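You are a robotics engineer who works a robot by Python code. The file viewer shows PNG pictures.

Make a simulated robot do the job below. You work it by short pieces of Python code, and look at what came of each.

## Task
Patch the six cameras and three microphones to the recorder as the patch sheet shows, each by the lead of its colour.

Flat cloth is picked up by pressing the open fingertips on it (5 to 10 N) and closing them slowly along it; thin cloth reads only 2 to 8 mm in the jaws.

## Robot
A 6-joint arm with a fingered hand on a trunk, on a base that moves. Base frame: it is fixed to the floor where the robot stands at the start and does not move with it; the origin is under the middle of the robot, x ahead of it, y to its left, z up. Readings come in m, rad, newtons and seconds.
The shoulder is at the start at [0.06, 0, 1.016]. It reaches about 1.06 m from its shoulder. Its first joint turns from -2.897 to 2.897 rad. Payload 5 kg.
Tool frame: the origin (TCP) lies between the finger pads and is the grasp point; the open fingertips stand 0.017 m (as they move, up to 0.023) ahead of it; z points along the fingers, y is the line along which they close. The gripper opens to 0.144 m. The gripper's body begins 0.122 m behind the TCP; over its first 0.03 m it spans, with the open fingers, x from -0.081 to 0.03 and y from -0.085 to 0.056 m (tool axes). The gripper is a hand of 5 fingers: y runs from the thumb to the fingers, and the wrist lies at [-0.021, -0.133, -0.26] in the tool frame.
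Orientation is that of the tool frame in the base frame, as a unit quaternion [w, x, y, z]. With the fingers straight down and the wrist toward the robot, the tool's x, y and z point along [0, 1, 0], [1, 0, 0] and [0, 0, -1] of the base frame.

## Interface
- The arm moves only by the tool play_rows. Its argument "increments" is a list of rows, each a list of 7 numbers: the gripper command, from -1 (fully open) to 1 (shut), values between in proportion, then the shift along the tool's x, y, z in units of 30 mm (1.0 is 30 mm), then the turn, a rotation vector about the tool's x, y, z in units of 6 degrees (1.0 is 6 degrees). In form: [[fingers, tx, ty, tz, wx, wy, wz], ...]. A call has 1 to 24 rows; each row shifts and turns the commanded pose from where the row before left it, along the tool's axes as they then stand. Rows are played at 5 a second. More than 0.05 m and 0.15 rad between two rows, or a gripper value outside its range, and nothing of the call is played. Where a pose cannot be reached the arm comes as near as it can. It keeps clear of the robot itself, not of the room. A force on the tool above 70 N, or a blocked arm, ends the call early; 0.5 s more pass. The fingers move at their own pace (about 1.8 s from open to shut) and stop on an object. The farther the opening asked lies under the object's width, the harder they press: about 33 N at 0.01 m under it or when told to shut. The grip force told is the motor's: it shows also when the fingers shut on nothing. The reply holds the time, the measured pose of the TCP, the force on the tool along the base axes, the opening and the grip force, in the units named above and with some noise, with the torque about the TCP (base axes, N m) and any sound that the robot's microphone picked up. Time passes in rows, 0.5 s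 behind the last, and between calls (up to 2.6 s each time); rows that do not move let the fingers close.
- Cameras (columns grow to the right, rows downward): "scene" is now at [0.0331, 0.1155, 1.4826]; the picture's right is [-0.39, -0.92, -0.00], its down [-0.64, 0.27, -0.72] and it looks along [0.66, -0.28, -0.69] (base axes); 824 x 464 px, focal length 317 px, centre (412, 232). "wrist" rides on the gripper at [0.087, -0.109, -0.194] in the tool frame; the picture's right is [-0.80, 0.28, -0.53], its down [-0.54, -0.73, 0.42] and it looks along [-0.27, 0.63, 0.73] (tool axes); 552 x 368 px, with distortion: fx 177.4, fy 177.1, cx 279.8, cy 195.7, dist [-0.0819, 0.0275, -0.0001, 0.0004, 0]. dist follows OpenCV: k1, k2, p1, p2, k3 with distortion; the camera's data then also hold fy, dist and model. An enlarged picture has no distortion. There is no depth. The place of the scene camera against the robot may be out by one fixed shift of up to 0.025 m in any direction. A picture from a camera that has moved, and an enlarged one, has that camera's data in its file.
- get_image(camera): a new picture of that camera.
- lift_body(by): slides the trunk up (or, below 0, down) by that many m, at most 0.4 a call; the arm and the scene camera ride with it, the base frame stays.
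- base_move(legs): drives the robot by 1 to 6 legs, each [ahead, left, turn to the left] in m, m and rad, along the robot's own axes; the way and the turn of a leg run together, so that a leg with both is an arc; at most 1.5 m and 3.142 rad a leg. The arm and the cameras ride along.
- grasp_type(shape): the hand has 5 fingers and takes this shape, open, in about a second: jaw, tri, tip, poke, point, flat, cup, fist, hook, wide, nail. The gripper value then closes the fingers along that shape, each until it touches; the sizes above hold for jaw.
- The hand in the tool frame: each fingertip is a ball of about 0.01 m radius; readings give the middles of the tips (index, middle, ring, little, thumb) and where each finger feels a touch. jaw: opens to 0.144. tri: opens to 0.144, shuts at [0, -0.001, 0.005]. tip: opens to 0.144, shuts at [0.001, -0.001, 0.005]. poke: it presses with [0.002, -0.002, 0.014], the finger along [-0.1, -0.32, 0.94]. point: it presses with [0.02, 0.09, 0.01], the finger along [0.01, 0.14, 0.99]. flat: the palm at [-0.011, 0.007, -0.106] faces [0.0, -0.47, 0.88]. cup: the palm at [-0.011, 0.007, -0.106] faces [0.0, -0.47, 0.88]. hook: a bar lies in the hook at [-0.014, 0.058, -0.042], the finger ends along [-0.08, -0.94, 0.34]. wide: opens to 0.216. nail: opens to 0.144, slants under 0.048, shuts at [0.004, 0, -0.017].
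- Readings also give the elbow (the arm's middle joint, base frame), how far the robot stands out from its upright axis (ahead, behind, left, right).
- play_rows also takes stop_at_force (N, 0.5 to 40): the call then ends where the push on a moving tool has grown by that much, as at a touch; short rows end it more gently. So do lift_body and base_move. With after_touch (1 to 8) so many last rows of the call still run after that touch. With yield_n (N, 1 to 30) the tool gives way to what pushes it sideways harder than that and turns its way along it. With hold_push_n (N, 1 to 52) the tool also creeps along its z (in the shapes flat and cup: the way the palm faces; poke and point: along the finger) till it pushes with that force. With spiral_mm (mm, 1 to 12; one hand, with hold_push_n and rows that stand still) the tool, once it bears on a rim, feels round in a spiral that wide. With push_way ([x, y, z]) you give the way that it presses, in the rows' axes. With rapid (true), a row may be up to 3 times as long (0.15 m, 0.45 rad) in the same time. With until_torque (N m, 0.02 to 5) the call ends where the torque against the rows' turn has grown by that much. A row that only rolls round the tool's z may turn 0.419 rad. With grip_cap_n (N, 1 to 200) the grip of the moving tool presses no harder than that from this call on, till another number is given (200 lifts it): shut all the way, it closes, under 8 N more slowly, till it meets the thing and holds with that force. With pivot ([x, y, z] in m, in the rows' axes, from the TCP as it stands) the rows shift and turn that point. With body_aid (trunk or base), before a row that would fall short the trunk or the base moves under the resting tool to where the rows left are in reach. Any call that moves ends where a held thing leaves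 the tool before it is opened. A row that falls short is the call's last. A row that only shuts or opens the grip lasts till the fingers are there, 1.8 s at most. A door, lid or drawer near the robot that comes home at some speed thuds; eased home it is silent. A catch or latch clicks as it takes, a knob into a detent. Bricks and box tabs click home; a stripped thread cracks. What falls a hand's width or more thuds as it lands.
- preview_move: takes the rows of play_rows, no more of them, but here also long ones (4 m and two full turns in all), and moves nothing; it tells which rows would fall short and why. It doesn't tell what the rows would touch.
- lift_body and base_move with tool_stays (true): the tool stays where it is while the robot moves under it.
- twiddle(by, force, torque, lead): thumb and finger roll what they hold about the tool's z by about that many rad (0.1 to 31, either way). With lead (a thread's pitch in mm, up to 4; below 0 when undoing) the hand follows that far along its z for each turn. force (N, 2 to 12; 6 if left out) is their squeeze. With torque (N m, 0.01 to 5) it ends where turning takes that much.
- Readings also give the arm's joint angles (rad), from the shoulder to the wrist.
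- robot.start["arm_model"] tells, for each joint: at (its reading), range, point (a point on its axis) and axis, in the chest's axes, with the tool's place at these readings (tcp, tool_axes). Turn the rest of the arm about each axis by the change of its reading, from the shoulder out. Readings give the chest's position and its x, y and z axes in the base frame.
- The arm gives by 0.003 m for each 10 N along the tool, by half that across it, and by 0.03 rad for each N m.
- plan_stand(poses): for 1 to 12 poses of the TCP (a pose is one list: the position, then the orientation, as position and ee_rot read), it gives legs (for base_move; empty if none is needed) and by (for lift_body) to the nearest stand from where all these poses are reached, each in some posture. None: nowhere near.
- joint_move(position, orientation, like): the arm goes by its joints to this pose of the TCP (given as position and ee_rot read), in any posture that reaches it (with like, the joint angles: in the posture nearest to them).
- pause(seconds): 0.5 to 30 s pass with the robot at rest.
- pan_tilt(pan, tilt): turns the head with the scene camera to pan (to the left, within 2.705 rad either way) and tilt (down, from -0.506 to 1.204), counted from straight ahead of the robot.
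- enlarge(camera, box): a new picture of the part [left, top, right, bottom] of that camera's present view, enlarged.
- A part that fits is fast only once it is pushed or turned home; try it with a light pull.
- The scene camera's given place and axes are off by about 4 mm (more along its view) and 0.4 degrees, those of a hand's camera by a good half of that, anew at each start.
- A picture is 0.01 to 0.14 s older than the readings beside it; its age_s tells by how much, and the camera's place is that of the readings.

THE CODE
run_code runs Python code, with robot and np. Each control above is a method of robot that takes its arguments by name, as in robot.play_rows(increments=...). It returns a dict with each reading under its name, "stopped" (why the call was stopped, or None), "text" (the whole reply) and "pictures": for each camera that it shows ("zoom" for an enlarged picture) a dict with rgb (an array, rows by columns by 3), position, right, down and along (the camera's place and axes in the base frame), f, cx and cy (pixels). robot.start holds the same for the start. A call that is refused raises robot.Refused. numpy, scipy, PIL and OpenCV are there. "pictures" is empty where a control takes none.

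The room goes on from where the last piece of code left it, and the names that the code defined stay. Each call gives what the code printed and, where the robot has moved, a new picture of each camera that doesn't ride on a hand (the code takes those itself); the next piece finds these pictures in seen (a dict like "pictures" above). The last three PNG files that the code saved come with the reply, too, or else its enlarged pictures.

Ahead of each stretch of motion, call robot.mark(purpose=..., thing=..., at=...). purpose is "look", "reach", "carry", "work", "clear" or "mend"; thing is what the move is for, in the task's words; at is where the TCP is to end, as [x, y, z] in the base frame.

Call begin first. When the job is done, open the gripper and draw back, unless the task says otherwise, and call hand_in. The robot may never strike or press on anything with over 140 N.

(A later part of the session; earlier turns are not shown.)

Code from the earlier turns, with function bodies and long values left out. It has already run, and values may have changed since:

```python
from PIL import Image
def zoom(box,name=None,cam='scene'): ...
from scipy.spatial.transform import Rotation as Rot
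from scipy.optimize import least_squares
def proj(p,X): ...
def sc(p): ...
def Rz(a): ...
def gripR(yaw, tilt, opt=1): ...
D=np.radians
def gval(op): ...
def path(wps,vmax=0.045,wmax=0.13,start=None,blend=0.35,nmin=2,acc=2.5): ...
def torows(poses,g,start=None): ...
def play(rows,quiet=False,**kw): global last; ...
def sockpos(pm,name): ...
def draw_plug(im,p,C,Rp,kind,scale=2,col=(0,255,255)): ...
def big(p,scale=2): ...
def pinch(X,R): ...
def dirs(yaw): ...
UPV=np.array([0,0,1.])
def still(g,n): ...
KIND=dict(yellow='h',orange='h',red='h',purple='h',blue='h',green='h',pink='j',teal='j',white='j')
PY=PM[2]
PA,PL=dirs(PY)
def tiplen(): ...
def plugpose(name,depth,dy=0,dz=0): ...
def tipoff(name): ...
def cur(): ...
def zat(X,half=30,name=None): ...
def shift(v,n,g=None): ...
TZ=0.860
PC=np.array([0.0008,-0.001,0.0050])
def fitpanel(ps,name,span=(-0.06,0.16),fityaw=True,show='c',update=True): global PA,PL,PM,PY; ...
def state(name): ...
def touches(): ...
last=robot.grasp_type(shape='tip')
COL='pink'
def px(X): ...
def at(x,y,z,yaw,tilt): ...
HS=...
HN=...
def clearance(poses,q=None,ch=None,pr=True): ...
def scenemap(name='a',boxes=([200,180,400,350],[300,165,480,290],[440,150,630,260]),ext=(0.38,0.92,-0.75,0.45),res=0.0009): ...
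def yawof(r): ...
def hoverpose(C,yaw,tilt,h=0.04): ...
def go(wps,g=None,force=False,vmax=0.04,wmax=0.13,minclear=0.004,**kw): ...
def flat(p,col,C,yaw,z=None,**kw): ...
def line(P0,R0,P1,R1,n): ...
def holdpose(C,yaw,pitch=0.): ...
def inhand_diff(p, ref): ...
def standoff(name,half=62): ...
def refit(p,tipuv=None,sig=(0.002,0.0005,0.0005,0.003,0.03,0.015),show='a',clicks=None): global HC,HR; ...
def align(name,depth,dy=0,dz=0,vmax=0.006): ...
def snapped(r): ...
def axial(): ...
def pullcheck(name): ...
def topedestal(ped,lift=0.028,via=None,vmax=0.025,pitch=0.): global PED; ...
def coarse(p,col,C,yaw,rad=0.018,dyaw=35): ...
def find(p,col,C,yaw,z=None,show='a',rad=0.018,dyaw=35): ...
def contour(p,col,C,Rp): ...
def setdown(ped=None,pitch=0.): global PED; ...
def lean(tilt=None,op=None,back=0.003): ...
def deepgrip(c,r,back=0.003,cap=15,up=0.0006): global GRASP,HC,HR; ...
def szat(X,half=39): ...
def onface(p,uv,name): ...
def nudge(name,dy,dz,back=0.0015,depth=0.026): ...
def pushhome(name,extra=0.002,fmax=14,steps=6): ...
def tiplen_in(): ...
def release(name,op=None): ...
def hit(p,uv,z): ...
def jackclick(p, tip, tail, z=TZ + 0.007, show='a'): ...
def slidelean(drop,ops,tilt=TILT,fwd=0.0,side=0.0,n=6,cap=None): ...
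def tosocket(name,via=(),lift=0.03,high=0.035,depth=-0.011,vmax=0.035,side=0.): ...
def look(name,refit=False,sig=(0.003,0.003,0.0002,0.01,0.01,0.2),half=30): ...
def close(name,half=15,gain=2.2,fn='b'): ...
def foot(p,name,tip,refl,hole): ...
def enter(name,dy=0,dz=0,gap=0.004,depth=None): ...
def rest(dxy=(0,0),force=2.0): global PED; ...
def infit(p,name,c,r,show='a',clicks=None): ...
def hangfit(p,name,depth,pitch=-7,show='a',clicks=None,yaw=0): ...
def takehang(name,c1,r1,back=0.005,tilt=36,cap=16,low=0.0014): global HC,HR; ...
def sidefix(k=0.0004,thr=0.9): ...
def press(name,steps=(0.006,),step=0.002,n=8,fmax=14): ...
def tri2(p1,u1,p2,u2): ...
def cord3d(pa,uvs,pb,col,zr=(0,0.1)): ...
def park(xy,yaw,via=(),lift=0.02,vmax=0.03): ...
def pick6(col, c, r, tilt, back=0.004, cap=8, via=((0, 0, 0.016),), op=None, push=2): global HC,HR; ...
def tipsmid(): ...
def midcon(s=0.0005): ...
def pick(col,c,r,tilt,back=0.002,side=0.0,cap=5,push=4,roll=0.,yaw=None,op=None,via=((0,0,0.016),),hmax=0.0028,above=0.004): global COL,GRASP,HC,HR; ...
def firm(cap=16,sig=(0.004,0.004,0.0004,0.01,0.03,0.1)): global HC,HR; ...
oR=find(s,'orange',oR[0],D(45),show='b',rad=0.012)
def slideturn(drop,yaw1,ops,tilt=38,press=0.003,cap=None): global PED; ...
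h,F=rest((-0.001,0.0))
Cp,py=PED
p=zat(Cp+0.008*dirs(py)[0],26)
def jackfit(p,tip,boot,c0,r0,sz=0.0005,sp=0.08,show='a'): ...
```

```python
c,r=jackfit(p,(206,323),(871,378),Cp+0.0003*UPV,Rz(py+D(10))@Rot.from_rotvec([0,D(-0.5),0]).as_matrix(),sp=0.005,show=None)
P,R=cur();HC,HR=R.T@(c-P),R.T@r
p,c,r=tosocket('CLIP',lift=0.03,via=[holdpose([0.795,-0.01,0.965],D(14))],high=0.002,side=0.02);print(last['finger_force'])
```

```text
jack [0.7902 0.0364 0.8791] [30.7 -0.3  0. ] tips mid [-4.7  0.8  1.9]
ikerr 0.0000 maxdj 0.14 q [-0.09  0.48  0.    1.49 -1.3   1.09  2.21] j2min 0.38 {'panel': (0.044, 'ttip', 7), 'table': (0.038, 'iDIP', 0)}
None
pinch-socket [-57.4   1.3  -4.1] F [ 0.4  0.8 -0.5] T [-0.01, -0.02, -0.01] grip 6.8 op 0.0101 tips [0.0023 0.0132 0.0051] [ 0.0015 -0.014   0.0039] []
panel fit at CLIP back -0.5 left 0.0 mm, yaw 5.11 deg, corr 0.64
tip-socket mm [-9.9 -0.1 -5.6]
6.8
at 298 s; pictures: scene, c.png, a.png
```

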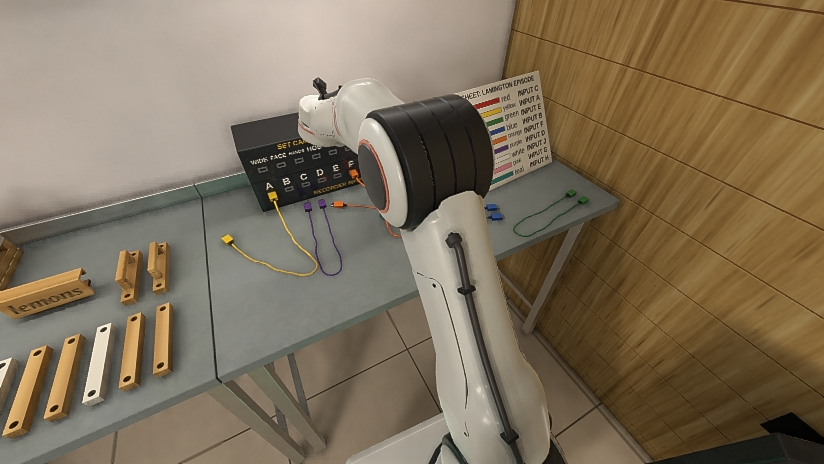

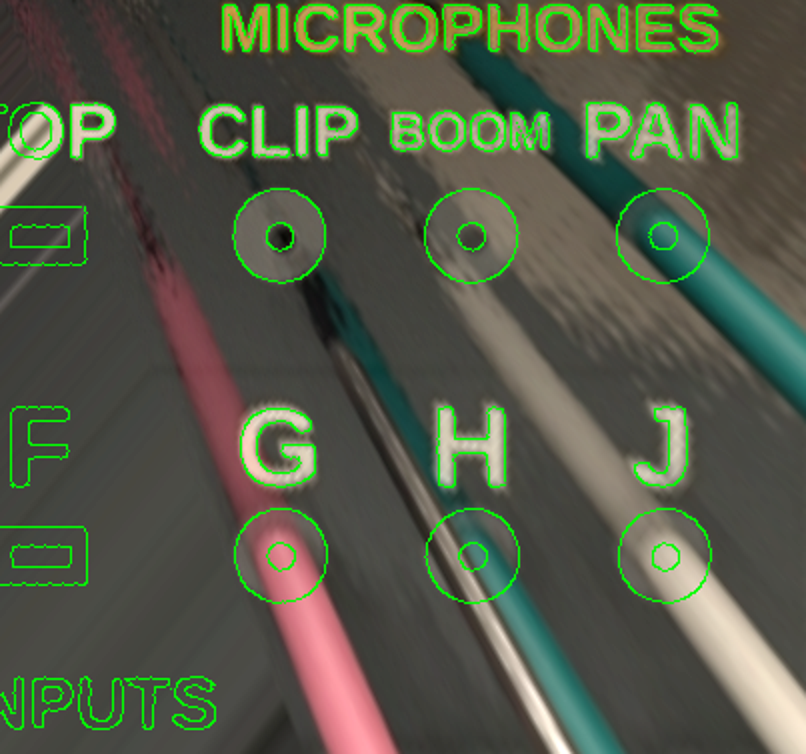

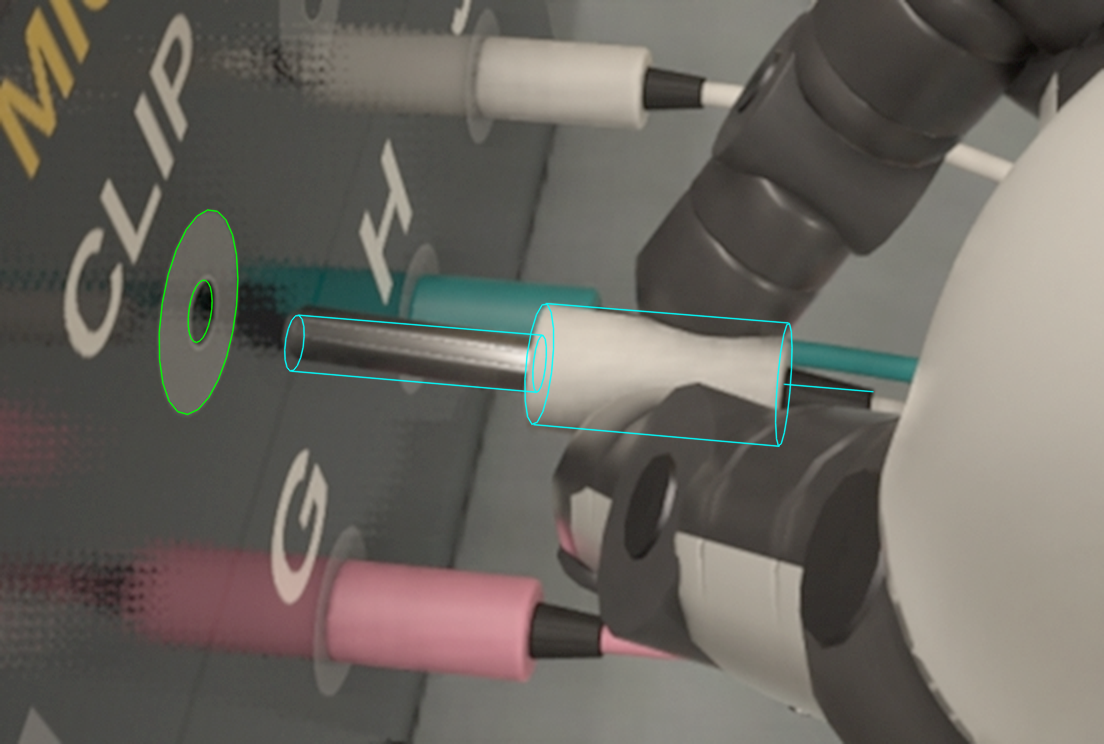

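```python
P,R=cur();c,r=jackfit(p,(302,336),(873,399),P+R@HC,R@HR,sz=0.0004,sp=0.015,show=None);HC,HR=R.T@(c-P),R.T@r
robot.mark(purpose='work',thing='white plug into microphone socket CLIP',at=list(map(float,plugpose('CLIP',0.029)[0])))
align('CLIP',-0.004);state('CLIP');p,c,r=look('CLIP');pc=close('CLIP',gain=2.0)
```

```text
jack [ 0.8261 -0.0926  0.9903] [2.7 1.3 0.3] tips mid [-4.2  1.1  1.4]
tip [-5.   0.2 -1.2]
pinch-socket [-52.6   1.8  -0.8] F [ 0.1 -0.  -0.1] T [-0.02, 0.0, 0.0] grip 7.3 op 0.0088 tips [0.0014 0.0135 0.0048] [ 0.0003 -0.0142  0.0034] []
tip-socket mm [-4.7  0.5 -0.4]
at 299 s; pictures: scene, a.png, b.png
```

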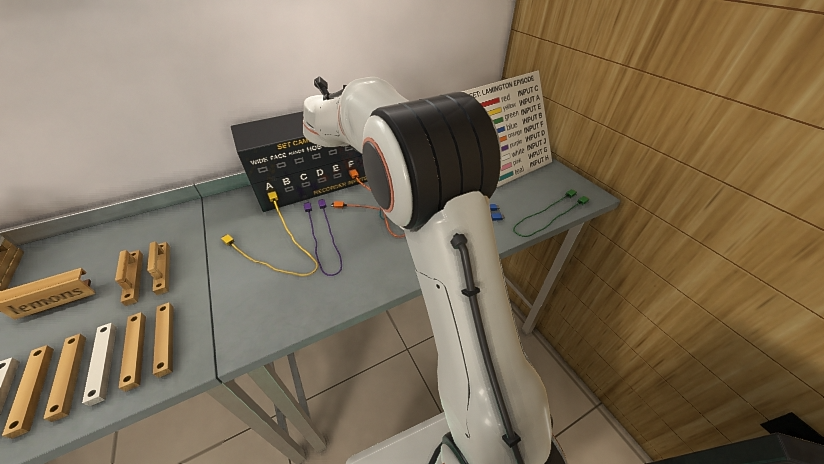

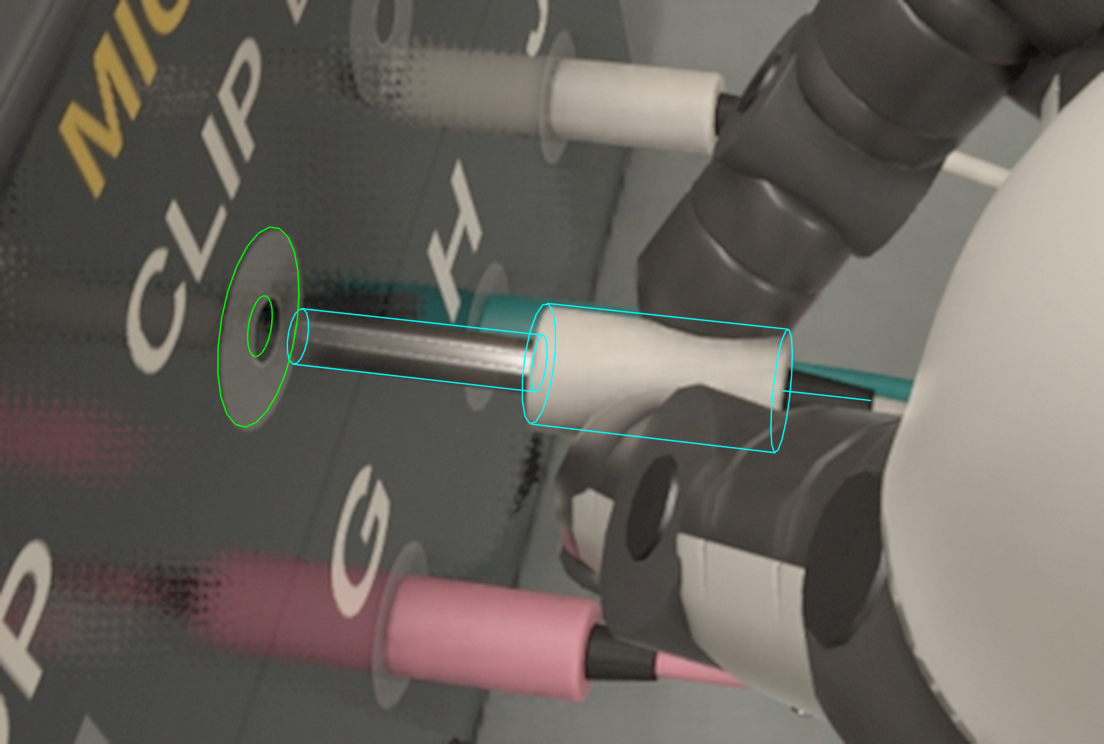

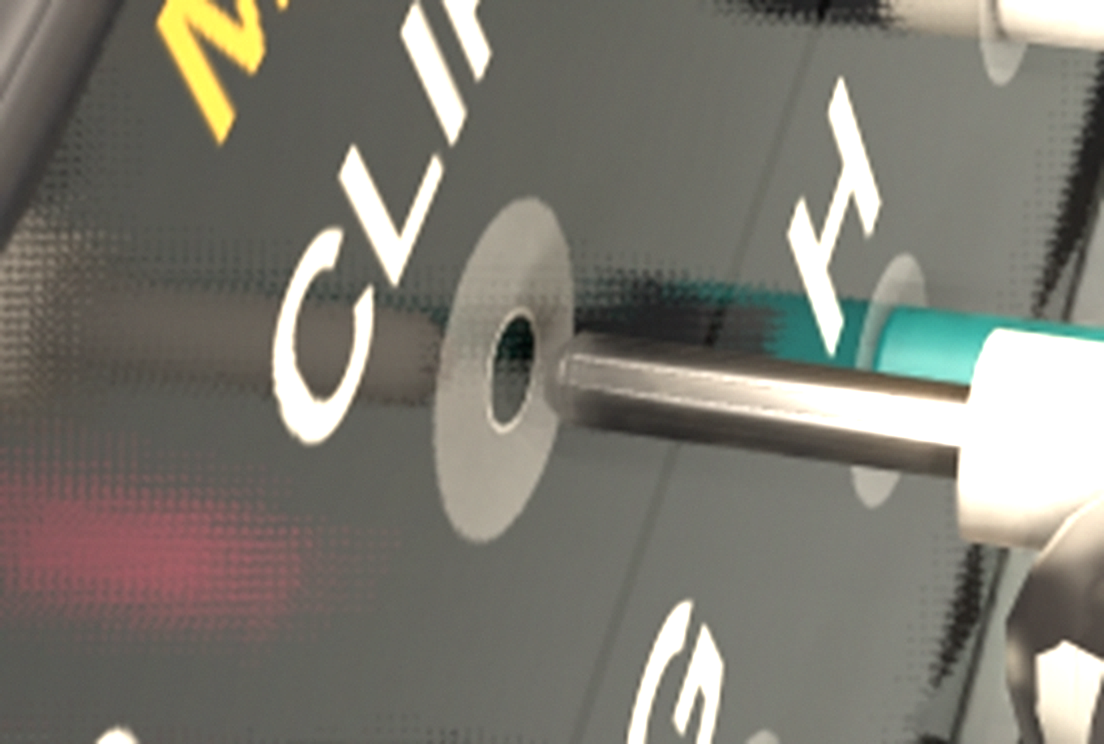

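```python
def footfit(pc,name,tip,refl,hole,bias=0.0004):
    global HC,HR
    e=foot(pc,name,tip,refl,hole);P,R=cur();S=sockpos(PM,name);T=hit(pc,tip,S[2]+e[2]-bias)
    c,r=P+R@HC,R@HR;x=(r.T@(tipsmid()-c))[0];piv=c+r[:,0]*x;a=(T-piv)/np.linalg.norm(T-piv)
    r2=Rot.align_vectors([a],[r[:,0]])[0].as_matrix()@r;c2=T-a*(tiplen()-0.0005);HC,HR=R.T@(c2-P),R.T@r2
    t=tipoff(name);print('   tip',t.round(1),'rel yaw,pitch',Rot.from_matrix(Rz(PY).T@r2).as_euler('ZYX',degrees=True).round(1))
    return (t[1]/1000-(e[1]-bias*0.5))
dy=footfit(pc,'CLIP',(557,379),(441,359),(512,371));print(dy)
def enter2(name,dy=0,dz=0,depth=0.019,force=3):
    ps=path([plugpose(name,-0.002,dy,dz)],vmax=0.003,wmax=0.04);rows=torows(ps,1)
    v=[float(x) for x in ps[-1][1].T@PA/0.03]
    for d in [0.002,0.002]+[0.004]*int(round((depth-0.002)/0.004)): rows.append([1.]+[x*d for x in v]+[0,0,0])
    r_=play(rows,stop_at_force=force,quiet=True);print(bool(r_['stopped']),tipoff(name).round(1));state(name);return r_
r_=enter2('CLIP',dy);p,c,r=look('CLIP')
```

```text
foot-hole mm [-0.   1.1  2.1]
   tip [-4.5  1.7  1.7] rel yaw,pitch [ 1.6 -2.5  0. ]
0.0007665746748887029
True [9.6 1.5 1.2]
pinch-socket [-38.3   3.5   1.3] F [ 0.1 -0.4  2.2] T [0.01, -0.04, 0.0] grip 10.2 op 0.0081 tips [0.0017 0.0117 0.0051] [ 0.     -0.0132  0.0039] []
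  (camera and reading differ by mm [ 3.1  0.6 -0.2] )
tip-socket mm [11.2  1.8  1.1]
at 301 s; pictures: scene, a.png
```

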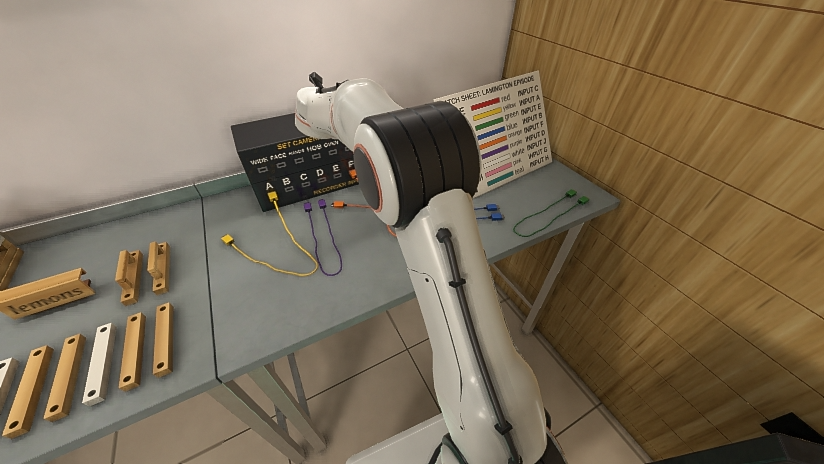

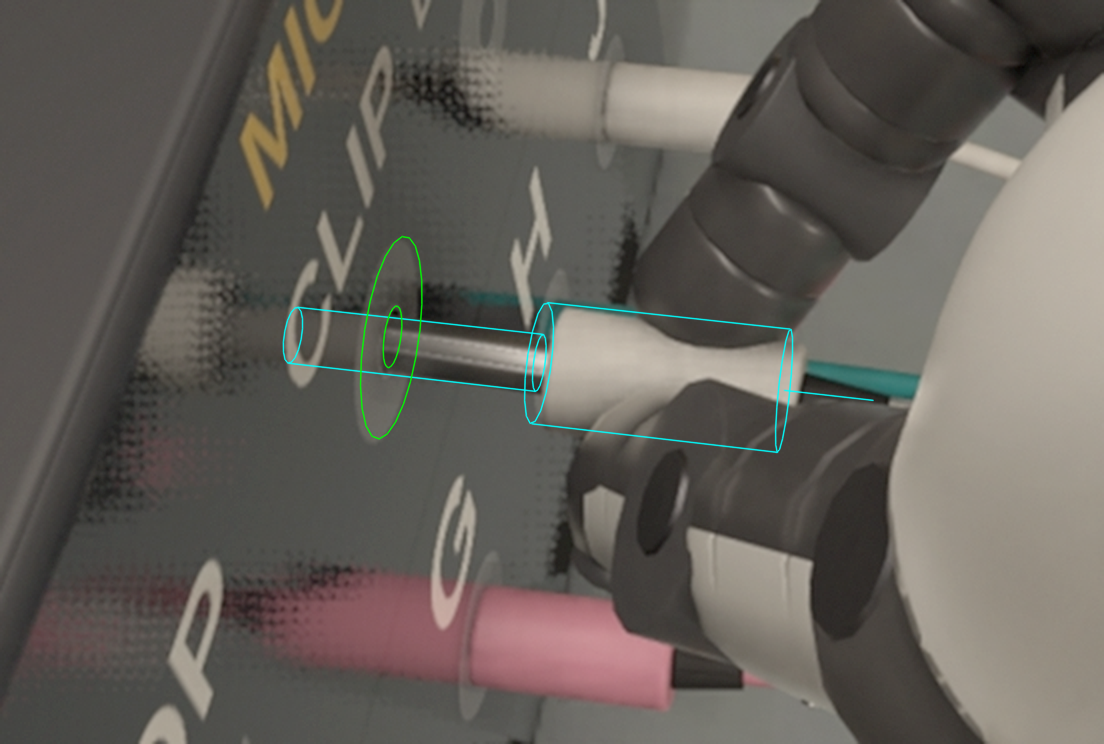

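```python
def bootfit(p,name,boot,lat=True,yawsig=0.1,show='a',hole=None):
    S=sockpos(PM,name);m=tipsmid();off=np.zeros(2) if hole is None else np.array(hole)-proj(p,S)*2
    def pose(x): r=Rz(PY+x[2])@Rot.from_rotvec([0,x[1],0]).as_matrix();return S-r[:,0]*(tiplen()-x[0]),r
    def f(x):
        c,r=pose(x);return np.r_[(proj(p,c-r[:,0]*0.0245)*2+off-boot)/2,x[2]/yawsig,((r.T@(m-c))[1]-0.0005)/0.0005 if lat else 0]
    x=least_squares(f,[0.01,-0.05,0],x_scale=[1e-3,0.03,0.03]).x;c,r=pose(x)
    print('depth %.1f pitch %.1f yaw %.1f'%(x[0]*1000,np.degrees(x[1]),np.degrees(x[2])),'tips mid',(r.T@(m-c)*1000).round(1))
    if show: im=big(p);draw_plug(im,p,c,r,'j');Image.fromarray(im).save(show+'.png')
    return c,r
c1,r1=bootfit(p,'CLIP',(888,403),hole=(390,343))
```

```text
depth 9.0 pitch 6.4 yaw -4.4 tips mid [-3.1  0.6 -2.5]
at 301 s; pictures: a.png
```

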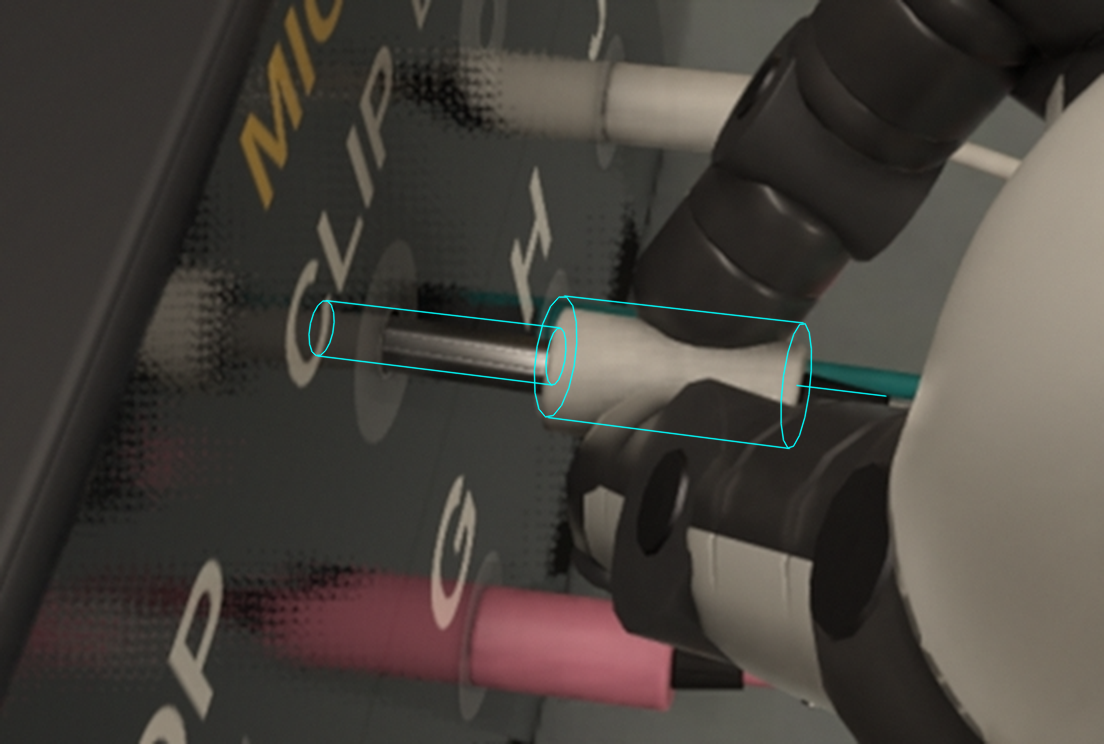

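```python
S=sockpos(PM,'CLIP');tg=pinch(S-0.0385*PA-0.0048*UPV+0.001*PL,gripR(PY,D(41)))
robot.mark(purpose='reach',thing='white plug standing in CLIP, deeper grip',at=list(map(float,tg[0])))
ps=path([tg],vmax=0.005,wmax=0.07);clearance(ps);play(still(gval(0.021),1)+torows(ps,gval(0.021)),quiet=True);state('CLIP')
pz=zat(S+0.01*UPV,50);fitpanel(pz,'CLIP',span=(-0.07,0.07),fityaw=False,show=None)
p=zat(S-0.03*PA,30);im=big(p);Image.fromarray(np.clip(255*(im/255.)**0.7,0,255).astype(np.uint8)).save('a.png')
```

```text
ikerr 0.0000 maxdj 0.10 q [-0.04  0.45  0.    1.56 -1.3   0.83  2.27] j2min 0.45 {'panel': (0.024, 'ttip', 0)}
pinch-socket [-39.1  -0.4  -5.3] F [ 0.3 -0.3 -0.3] T [0.0, -0.01, 0.03] grip 0.0 op 0.0205 tips [0.0013 0.02   0.0055] [-0.0002 -0.0225  0.0045] []
panel fit at CLIP back 0.1 left -0.9 mm, yaw 5.11 deg, corr 0.67
at 303 s; pictures: scene, a.png
```

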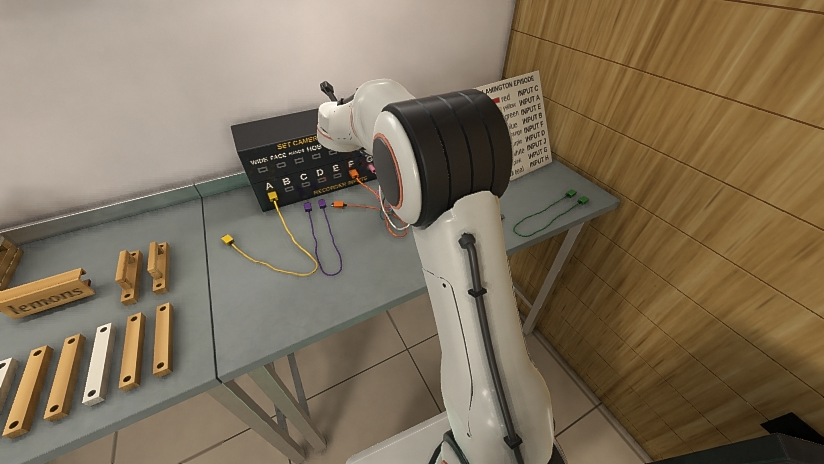

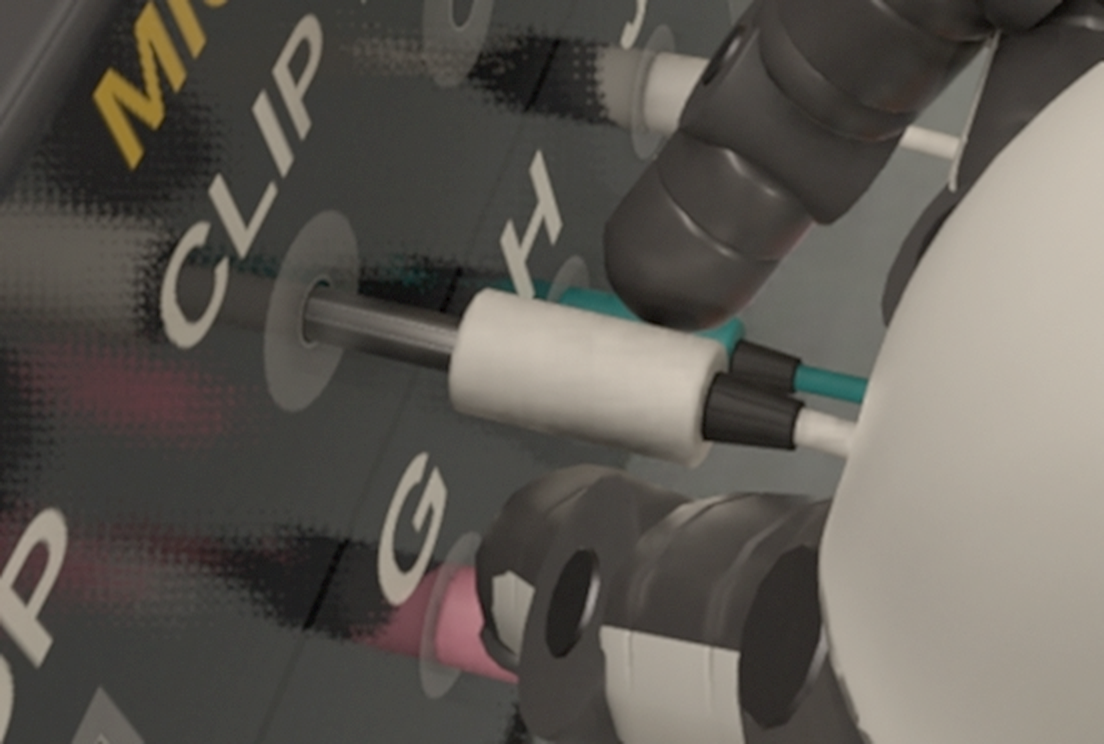

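```python
print(proj(p,sockpos(PM,'CLIP'))*2)
c1,r1=bootfit(p,'CLIP',(798,425),lat=False,yawsig=0.002,hole=(314,311))
```

```text
[313.4172 309.6968]
depth 10.1 pitch -3.7 yaw 0.0 tips mid [-6.9  1.  -3.1]
at 303 s; pictures: a.png
```

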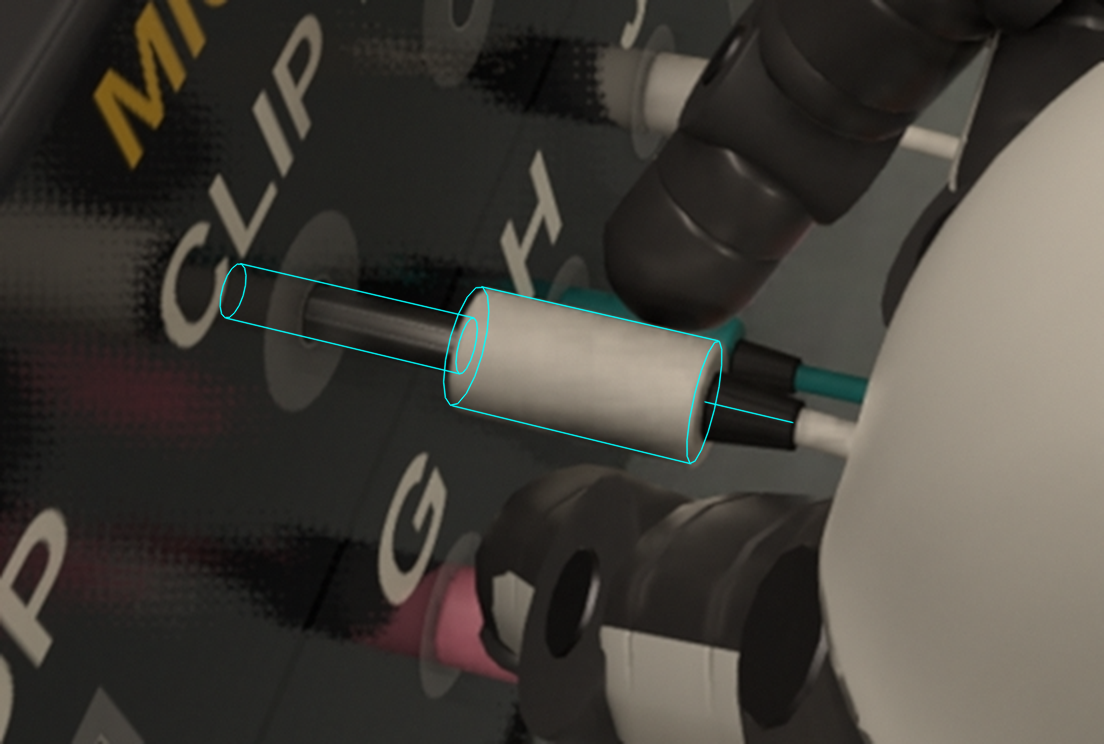

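```python
c1=c1-0.0006*r1[:,0]
play(shift(UPV*0.0014+PA*0.001,1,1)+still(1,2),grip_cap_n=16,quiet=True);state('CLIP')
P,R=cur();HC,HR=R.T@(c1-P),R.T@r1;print((r1.T@(tipsmid()-c1)*1000).round(1))
robot.mark(purpose='work',thing='white plug home into CLIP',at=list(map(float,plugpose('CLIP',0.029)[0])))
ps=path([plugpose('CLIP',0.011)],vmax=0.003,wmax=0.05);play(torows(ps,1),quiet=True);state('CLIP')
ok=press('CLIP',(0.007,0.007,0.005))
if ok: print('holds',pullcheck('CLIP'))
p,c,r=look('CLIP')
```

```text
pinch-socket [-38.8   0.4  -3.8] F [-0.2 -0.5  0.3] T [0.02, 0.04, -0.01] grip 16.1 op 0.0092 tips [0.0024 0.0118 0.0057] [-0.0003 -0.0154  0.0039] []
[-5.5  1.2 -1. ]
pinch-socket [-38.   -0.8  -1.4] F [-3.4 -1.  -1.8] T [0.0, 0.01, -0.09] grip 16.2 op 0.007 tips [0.0027 0.0124 0.0058] [-0.0003 -0.0154  0.0039] []
pinch-socket [-32.4   1.4  -2.7] F [-4.1 -1.8 -1.6] T [0.02, 0.01, -0.09] grip 15.9 op 0.007 tips [0.0027 0.0124 0.0058] [-0.0003 -0.0154  0.0039] []
pinch-socket [-27.3  -0.3  -4.3] F [-11.1   0.3  -1.2] T [0.02, 0.0, -0.07] grip 16.3 op 0.0071 tips [0.0027 0.0124 0.0058] [-0.0013 -0.016   0.0037] []
pinch-socket [-21.5  -1.   -3.9] F [-8.9  0.8  0.6] T [0.0, 0.02, 0.06] grip 16.2 op 0.0068 tips [0.0025 0.0109 0.0066] [ 0.0001 -0.0158  0.0038] []
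pinch-socket [-18.5  -2.   -3.5] F [-10.3   1.6   0.9] T [0.0, -0.01, 0.04] grip 16.0 op 0.0064 tips [0.0022 0.0123 0.0066] [ 0.0001 -0.0158  0.0038] []
pinch-socket [-17.8  -0.3  -3.1] F [-9.3 -0.2 -0.4] T [0.0, -0.02, -0.01] grip 16.3 op 0.0062 tips [0.0011 0.0124 0.0058] [ 0.0001 -0.0158  0.0038] ['heard: snap']
snap
pinch-socket [-18.3   1.1  -3.5] F [ 1.6  1.5 -1.7] T [0.01, -0.03, 0.04] grip 15.8 op 0.0063 tips [0.0013 0.0119 0.0061] [ 0.0014 -0.0167  0.0038] []
pinch-socket [-19.4   0.9  -4.8] F [ 3.9  0.6 -2.8] T [-0.03, 0.03, 0.05] grip 16.2 op 0.0061 tips [0.0013 0.0119 0.0061] [ 0.0023 -0.0159  0.0033] []
holds True
tip-socket mm [28.8  0.3 -3. ]
at 311 s; pictures: scene, a.png
```

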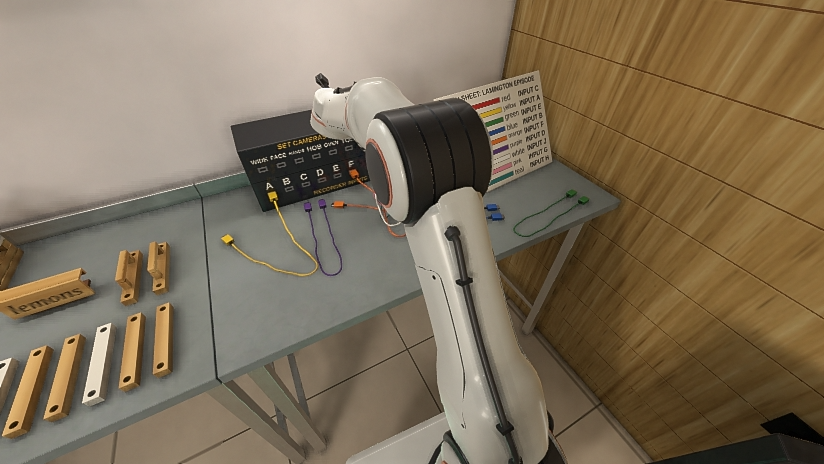

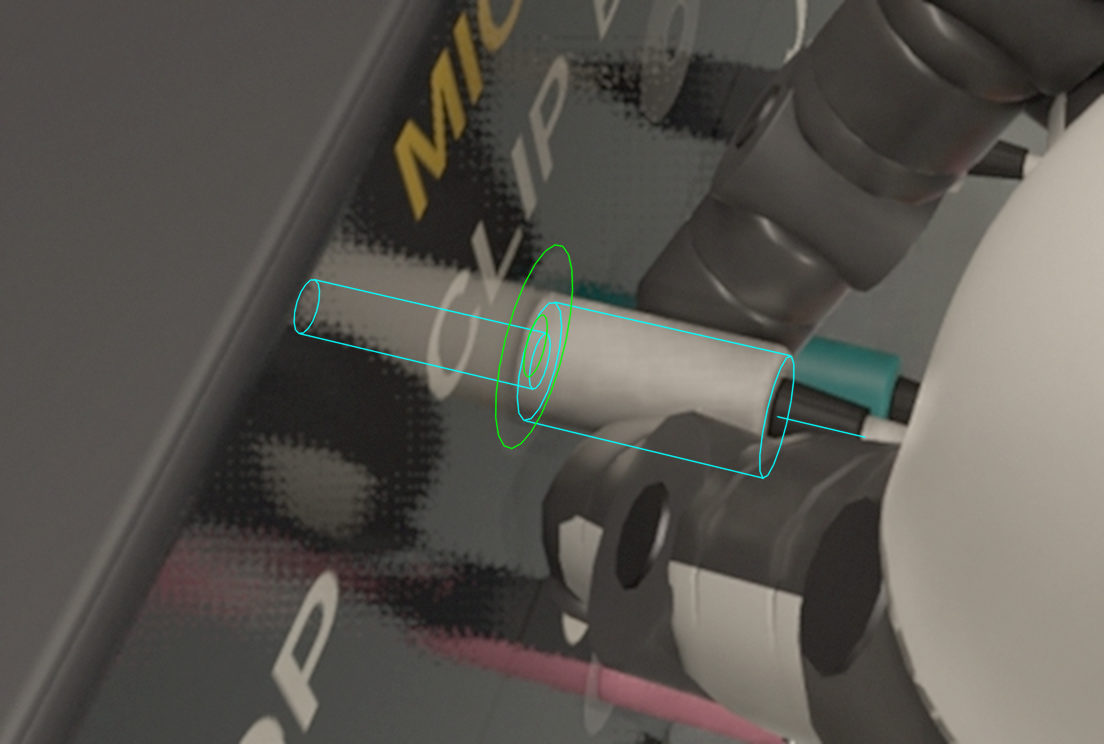

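```python
s0=sc(seen['scene'])
pk=hit(s0,(455*2,222*2),TZ+0.007);pkt=hit(s0,(467*2,227*2),TZ+0.007);print(pk,np.degrees(np.arctan2(*(pkt-pk)[[1,0]])))
s=szat(np.array([0.59,-0.36,TZ]),20)
b1=find(s,'blue',hit(s0,(492*2,208*2),TZ+0.006),D(-105),show=None);b2=find(s,'blue',hit(s0,(496*2,216*2),TZ+0.006),D(-105),show='a')
ps=path([at(0.72,-0.14,1.0,-20,22),at(0.62,-0.23,0.95,-85,6),pinch(pk+0.04*UPV,gripR(D(-120),D(4))),pinch(pk+0.006*UPV,gripR(D(-120),D(4)))]);_,_,q=clearance(ps)
for b in (b1,b2):
    _,_,q2=clearance([pinch(b[0]+0.012*UPV,gripR(yawof(b[1]),D(tt))) for tt in (5,12,19,26,32,38)],q=q)
```

```text
[ 0.5926 -0.2387  0.867 ] -145.88372089706354
   coarse score 0.91 moved mm [ 1.2 -0.1  0. ]
blue centre [ 0.6067 -0.3684  0.866 ] yaw,pitch(down+),roll [-105.3    0.    -0. ] n [627] rms mm [0.22] moved mm [ 0.3  0.4 -0. ]
   coarse score 0.95 moved mm [-4.5  1.1  0. ]
blue centre [ 0.5664 -0.3579  0.866 ] yaw,pitch(down+),roll [-106.5   -0.    -0. ] n [660] rms mm [0.18] moved mm [ 0.   0.1 -0. ]
ikerr 0.0035 maxdj 0.16 q [ 0.39  0.95  0.    0.85 -1.07  2.64  2.21] j2min 0.46 {'sheet': (-0.001, 'wrist', 19), 'panel': (0.022, 'ttip', 0), 'table': (0.021, 'iDIP', 19)}
ikerr 0.0194 maxdj 0.09 q [ 0.31  1.21  0.    0.53 -1.9   2.84  1.95] j2min 1.13 {'sheet': (-0.058, 'wrist', 4), 'panel': (0.033, 'wrist', 5), 'table': (0.023, 'iDIP', 5)}
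ikerr 0.0000 maxdj 0.20 q [ 0.32  1.    0.    0.92 -1.54  2.48  2.37] j2min 0.98 {'sheet': (-0.026, 'wrist', 4), 'table': (0.023, 'iDIP', 5)}
at 311 s; pictures: a.png
```

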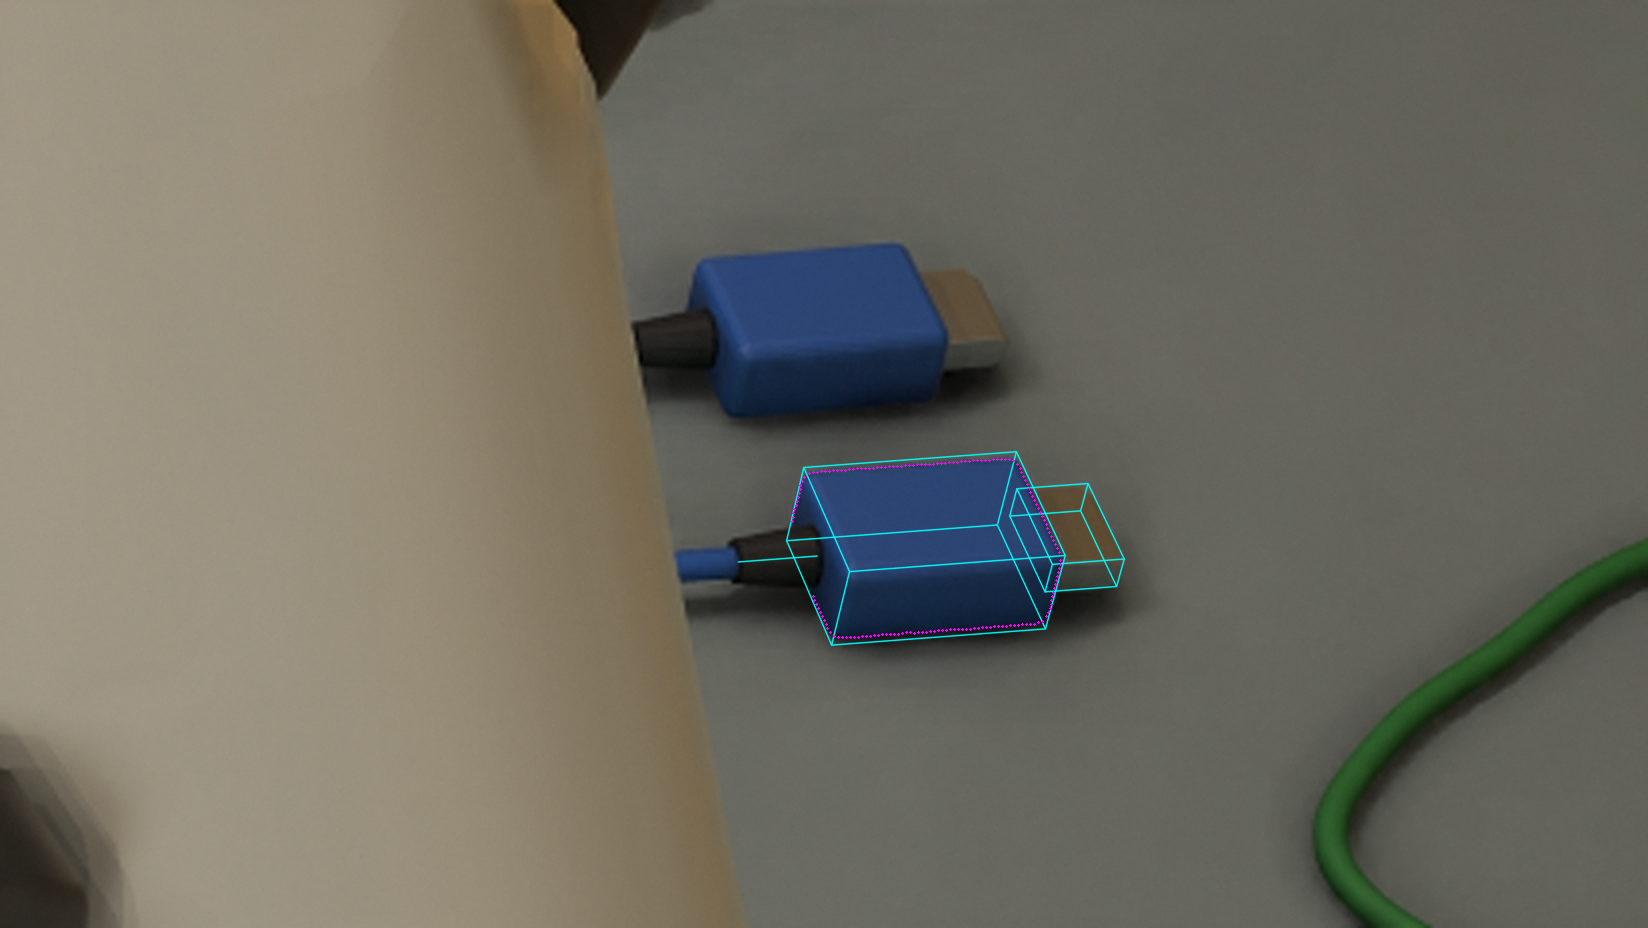

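```python
for yw in (-135,-146,-155):
    for q0 in ([0.39,0.95,0,0.85,-1.07,2.64,2.21],[0.5,0.7,0,1.2,0.9,2.0,-2.2]):
        print(yw,end=' ');clearance([pinch(pk+h*UPV,gripR(D(yw),D(3))) for h in (0.04,0.04,0.04,0.006)],q=q0)
ps=path([at(0.72,-0.12,1.0,30,15),at(0.62,-0.2,0.96,100,3),at(0.6,-0.23,0.94,160,3),pinch(pk+0.04*UPV,gripR(D(214),D(3))),pinch(pk+0.006*UPV,gripR(D(214),D(3)))]);_,_,q=clearance(ps)
print(robot.start['arm_model']);print([ (n,np.round(h,3).tolist()) for n,h in zip(HN,HS) if n in('wrist','camera')])
```

```text
-135 ikerr 0.0000 maxdj 0.19 q [ 0.44  0.95  0.    0.85 -0.88  2.59  2.46] j2min 0.93 {'sheet': (0.019, 'wrist', 3), 'table': (0.021, 'iDIP', 3)}
-135 ikerr 0.1330 maxdj 0.05 q [ 0.33  0.66  0.    1.34 -0.45  1.81 -3.  ] j2min 0.61 {'sheet': (0.019, 'wrist', 3), 'table': (0.021, 'iDIP', 3)}
-146 ikerr 0.0000 maxdj 0.15 q [ 0.48  0.93  0.    0.88 -0.7   2.49  2.7 ] j2min 0.91 {'sheet': (0.035, 'wrist', 3), 'table': (0.021, 'iDIP', 3)}
-146 ikerr 0.0995 maxdj 0.05 q [ 0.4   0.71  0.    1.25 -0.39  1.91 -3.  ] j2min 0.66 {'sheet': (0.035, 'wrist', 3), 'table': (0.021, 'iDIP', 3)}
-155 ikerr 0.0000 maxdj 0.13 q [ 0.51  0.9   0.    0.93 -0.55  2.38  2.9 ] j2min 0.88 {'sheet': (0.051, 'wrist', 3), 'table': (0.021, 'iDIP', 3)}
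-155 ikerr 0.0699 maxdj 0.05 q [ 0.46  0.75  0.    1.18 -0.34  1.99 -3.  ] j2min 0.70 {'sheet': (0.051, 'wrist', 3), 'table': (0.021, 'iDIP', 3)}
ikerr 0.0965 maxdj 0.34 q [ 0.4   0.71  0.    1.25 -0.39  1.91 -3.  ] j2min 0.14 {'sheet': (0.035, 'wrist', 31), 'panel': (0.02, 'itip', 0), 'table': (0.021, 'iDIP', 31)}
{'at': [1.32767, -0.01134, 0.0, 1.38771, -0.00035, 1.92754, -1.88443], 'range': [[-2.86234, 2.86234], [-1.46608, 2.05949], [0.0, 0.0], [0.03491, 2.56563], [-2.86234, 2.86234], [-2.86234, 2.86234], [-3.00197, 3.00197]], 'point': [[0.06, 0.0005, -0.1714], [0.06, 0.0006, 0.0002], [0.0597, 0.0018, 0.1064], [0.0685, -0.0333, 0.3544], [0.0977, -0.151, 0.4182], [0.1636, -0.4166, 0.4723], [0.2057, -0.4167, 0.4164]], 'axis': [[0.0, -0.0006, -1.0], [0.9706, 0.2408, -0.0001], [0.0, 0.0, 0.0], [0.9706, 0.2408, -0.0001], [0.2363, -0.9522, 0.1937], [0.9586, -0.2678, 0.0965], [0.6019, -0.0009, -0.7986]], 'slides': [False, False, False, False, False, False, False], 'tcp': [0.2969, -0.3955, 0.2121], 'tool_axes': [[0.0007, 1.0, -0.0006], [1.0, -0.0007, 0.0001], [0.0001, -0.0006, -1.0]]}
[('wrist', [-0.021, -0.133, -0.26, 0.075]), ('camera', [0.09, -0.117, -0.203, 0.026])]
at 311 s; pictures: none, as the robot has not moved
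```

```python
hv=hoverpose(pk,D(-146),D(3),0.04)
P,R=cur();w=(P-R[:,2]*0.035+UPV*0.004,R)
wps=[w,at(0.72,-0.07,1.03,-20,22),at(0.59,-0.09,1.0,-78,7),at(0.565,-0.18,0.96,-128,3),hv]
best,we,q=clearance(path(wps))
if we<0.002 and min(v[0] for v in best.values())>0.012:
    w=release('CLIP');robot.mark(purpose='reach',thing='pink lead, second plug',at=list(map(float,hv[0])))
    r_=go(wps,g=gval(0.021),quiet=True);print(r_['stopped'],last['ft_force'])
    p=zat(pk,45);c,r=find(p,'pink',pk,D(-146))
```

```text
ikerr 0.0001 maxdj 0.20 q [ 0.47  1.    0.    0.67 -1.01  2.86  2.43] j2min 0.43 {'sheet': (0.041, 'wrist', 23), 'panel': (0.018, 'itip', 0)}
ikerr 0.0003 maxdj 0.20 q [ 0.47  1.    0.    0.67 -1.    2.86  2.43] j2min 0.43 {'sheet': (0.041, 'wrist', 23), 'panel': (0.016, 'itip', 0)}
None [-0.4, -0.3, 0.3]
   coarse score 0.89 moved mm [3.6 0.8 0. ]
pink centre [ 0.5951 -0.2388  0.867 ] yaw,pitch(down+),roll [-132.8   -0.     0. ] n [337] rms mm [0.09] moved mm [ 1.4 -0.2  0. ]
at 319 s; pictures: scene, a.png
```

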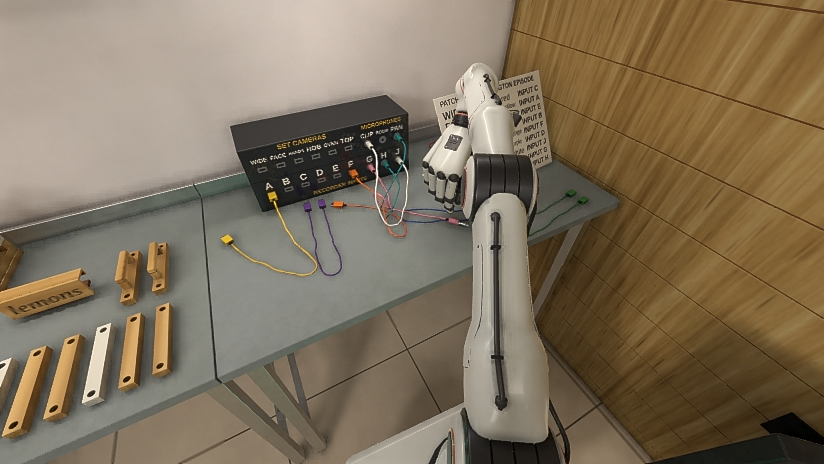

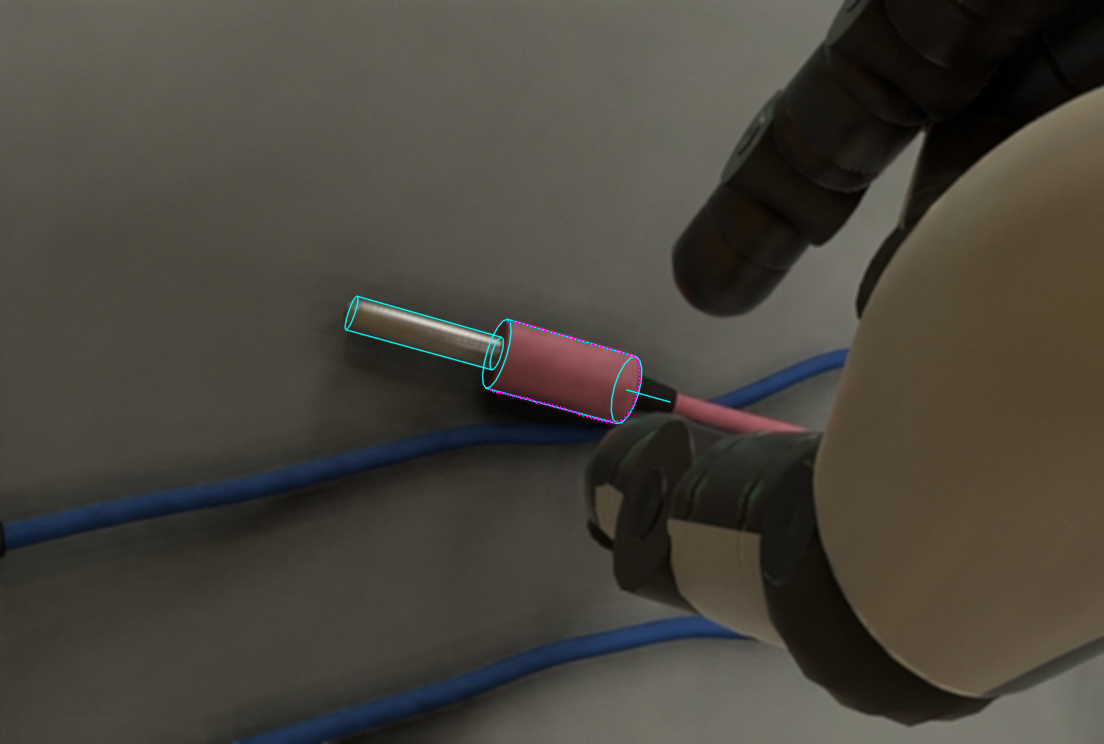

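```python
pkc,pkr=c,r
s=szat(oR[0],20);oR=find(s,'orange',oR[0],D(62),show='b',rad=0.012)
p=zoom([325,130,475,250],'a')
```

```text
coarse score 0.95 moved mm [4.3 1.7 0. ]
orange centre [0.7917 0.0417 0.866 ] yaw,pitch(down+),roll [64.3  0.   0. ] n [614] rms mm [0.17] moved mm [-0.1 -0.3 -0. ]
at 319 s; pictures: b.png, a.png
```

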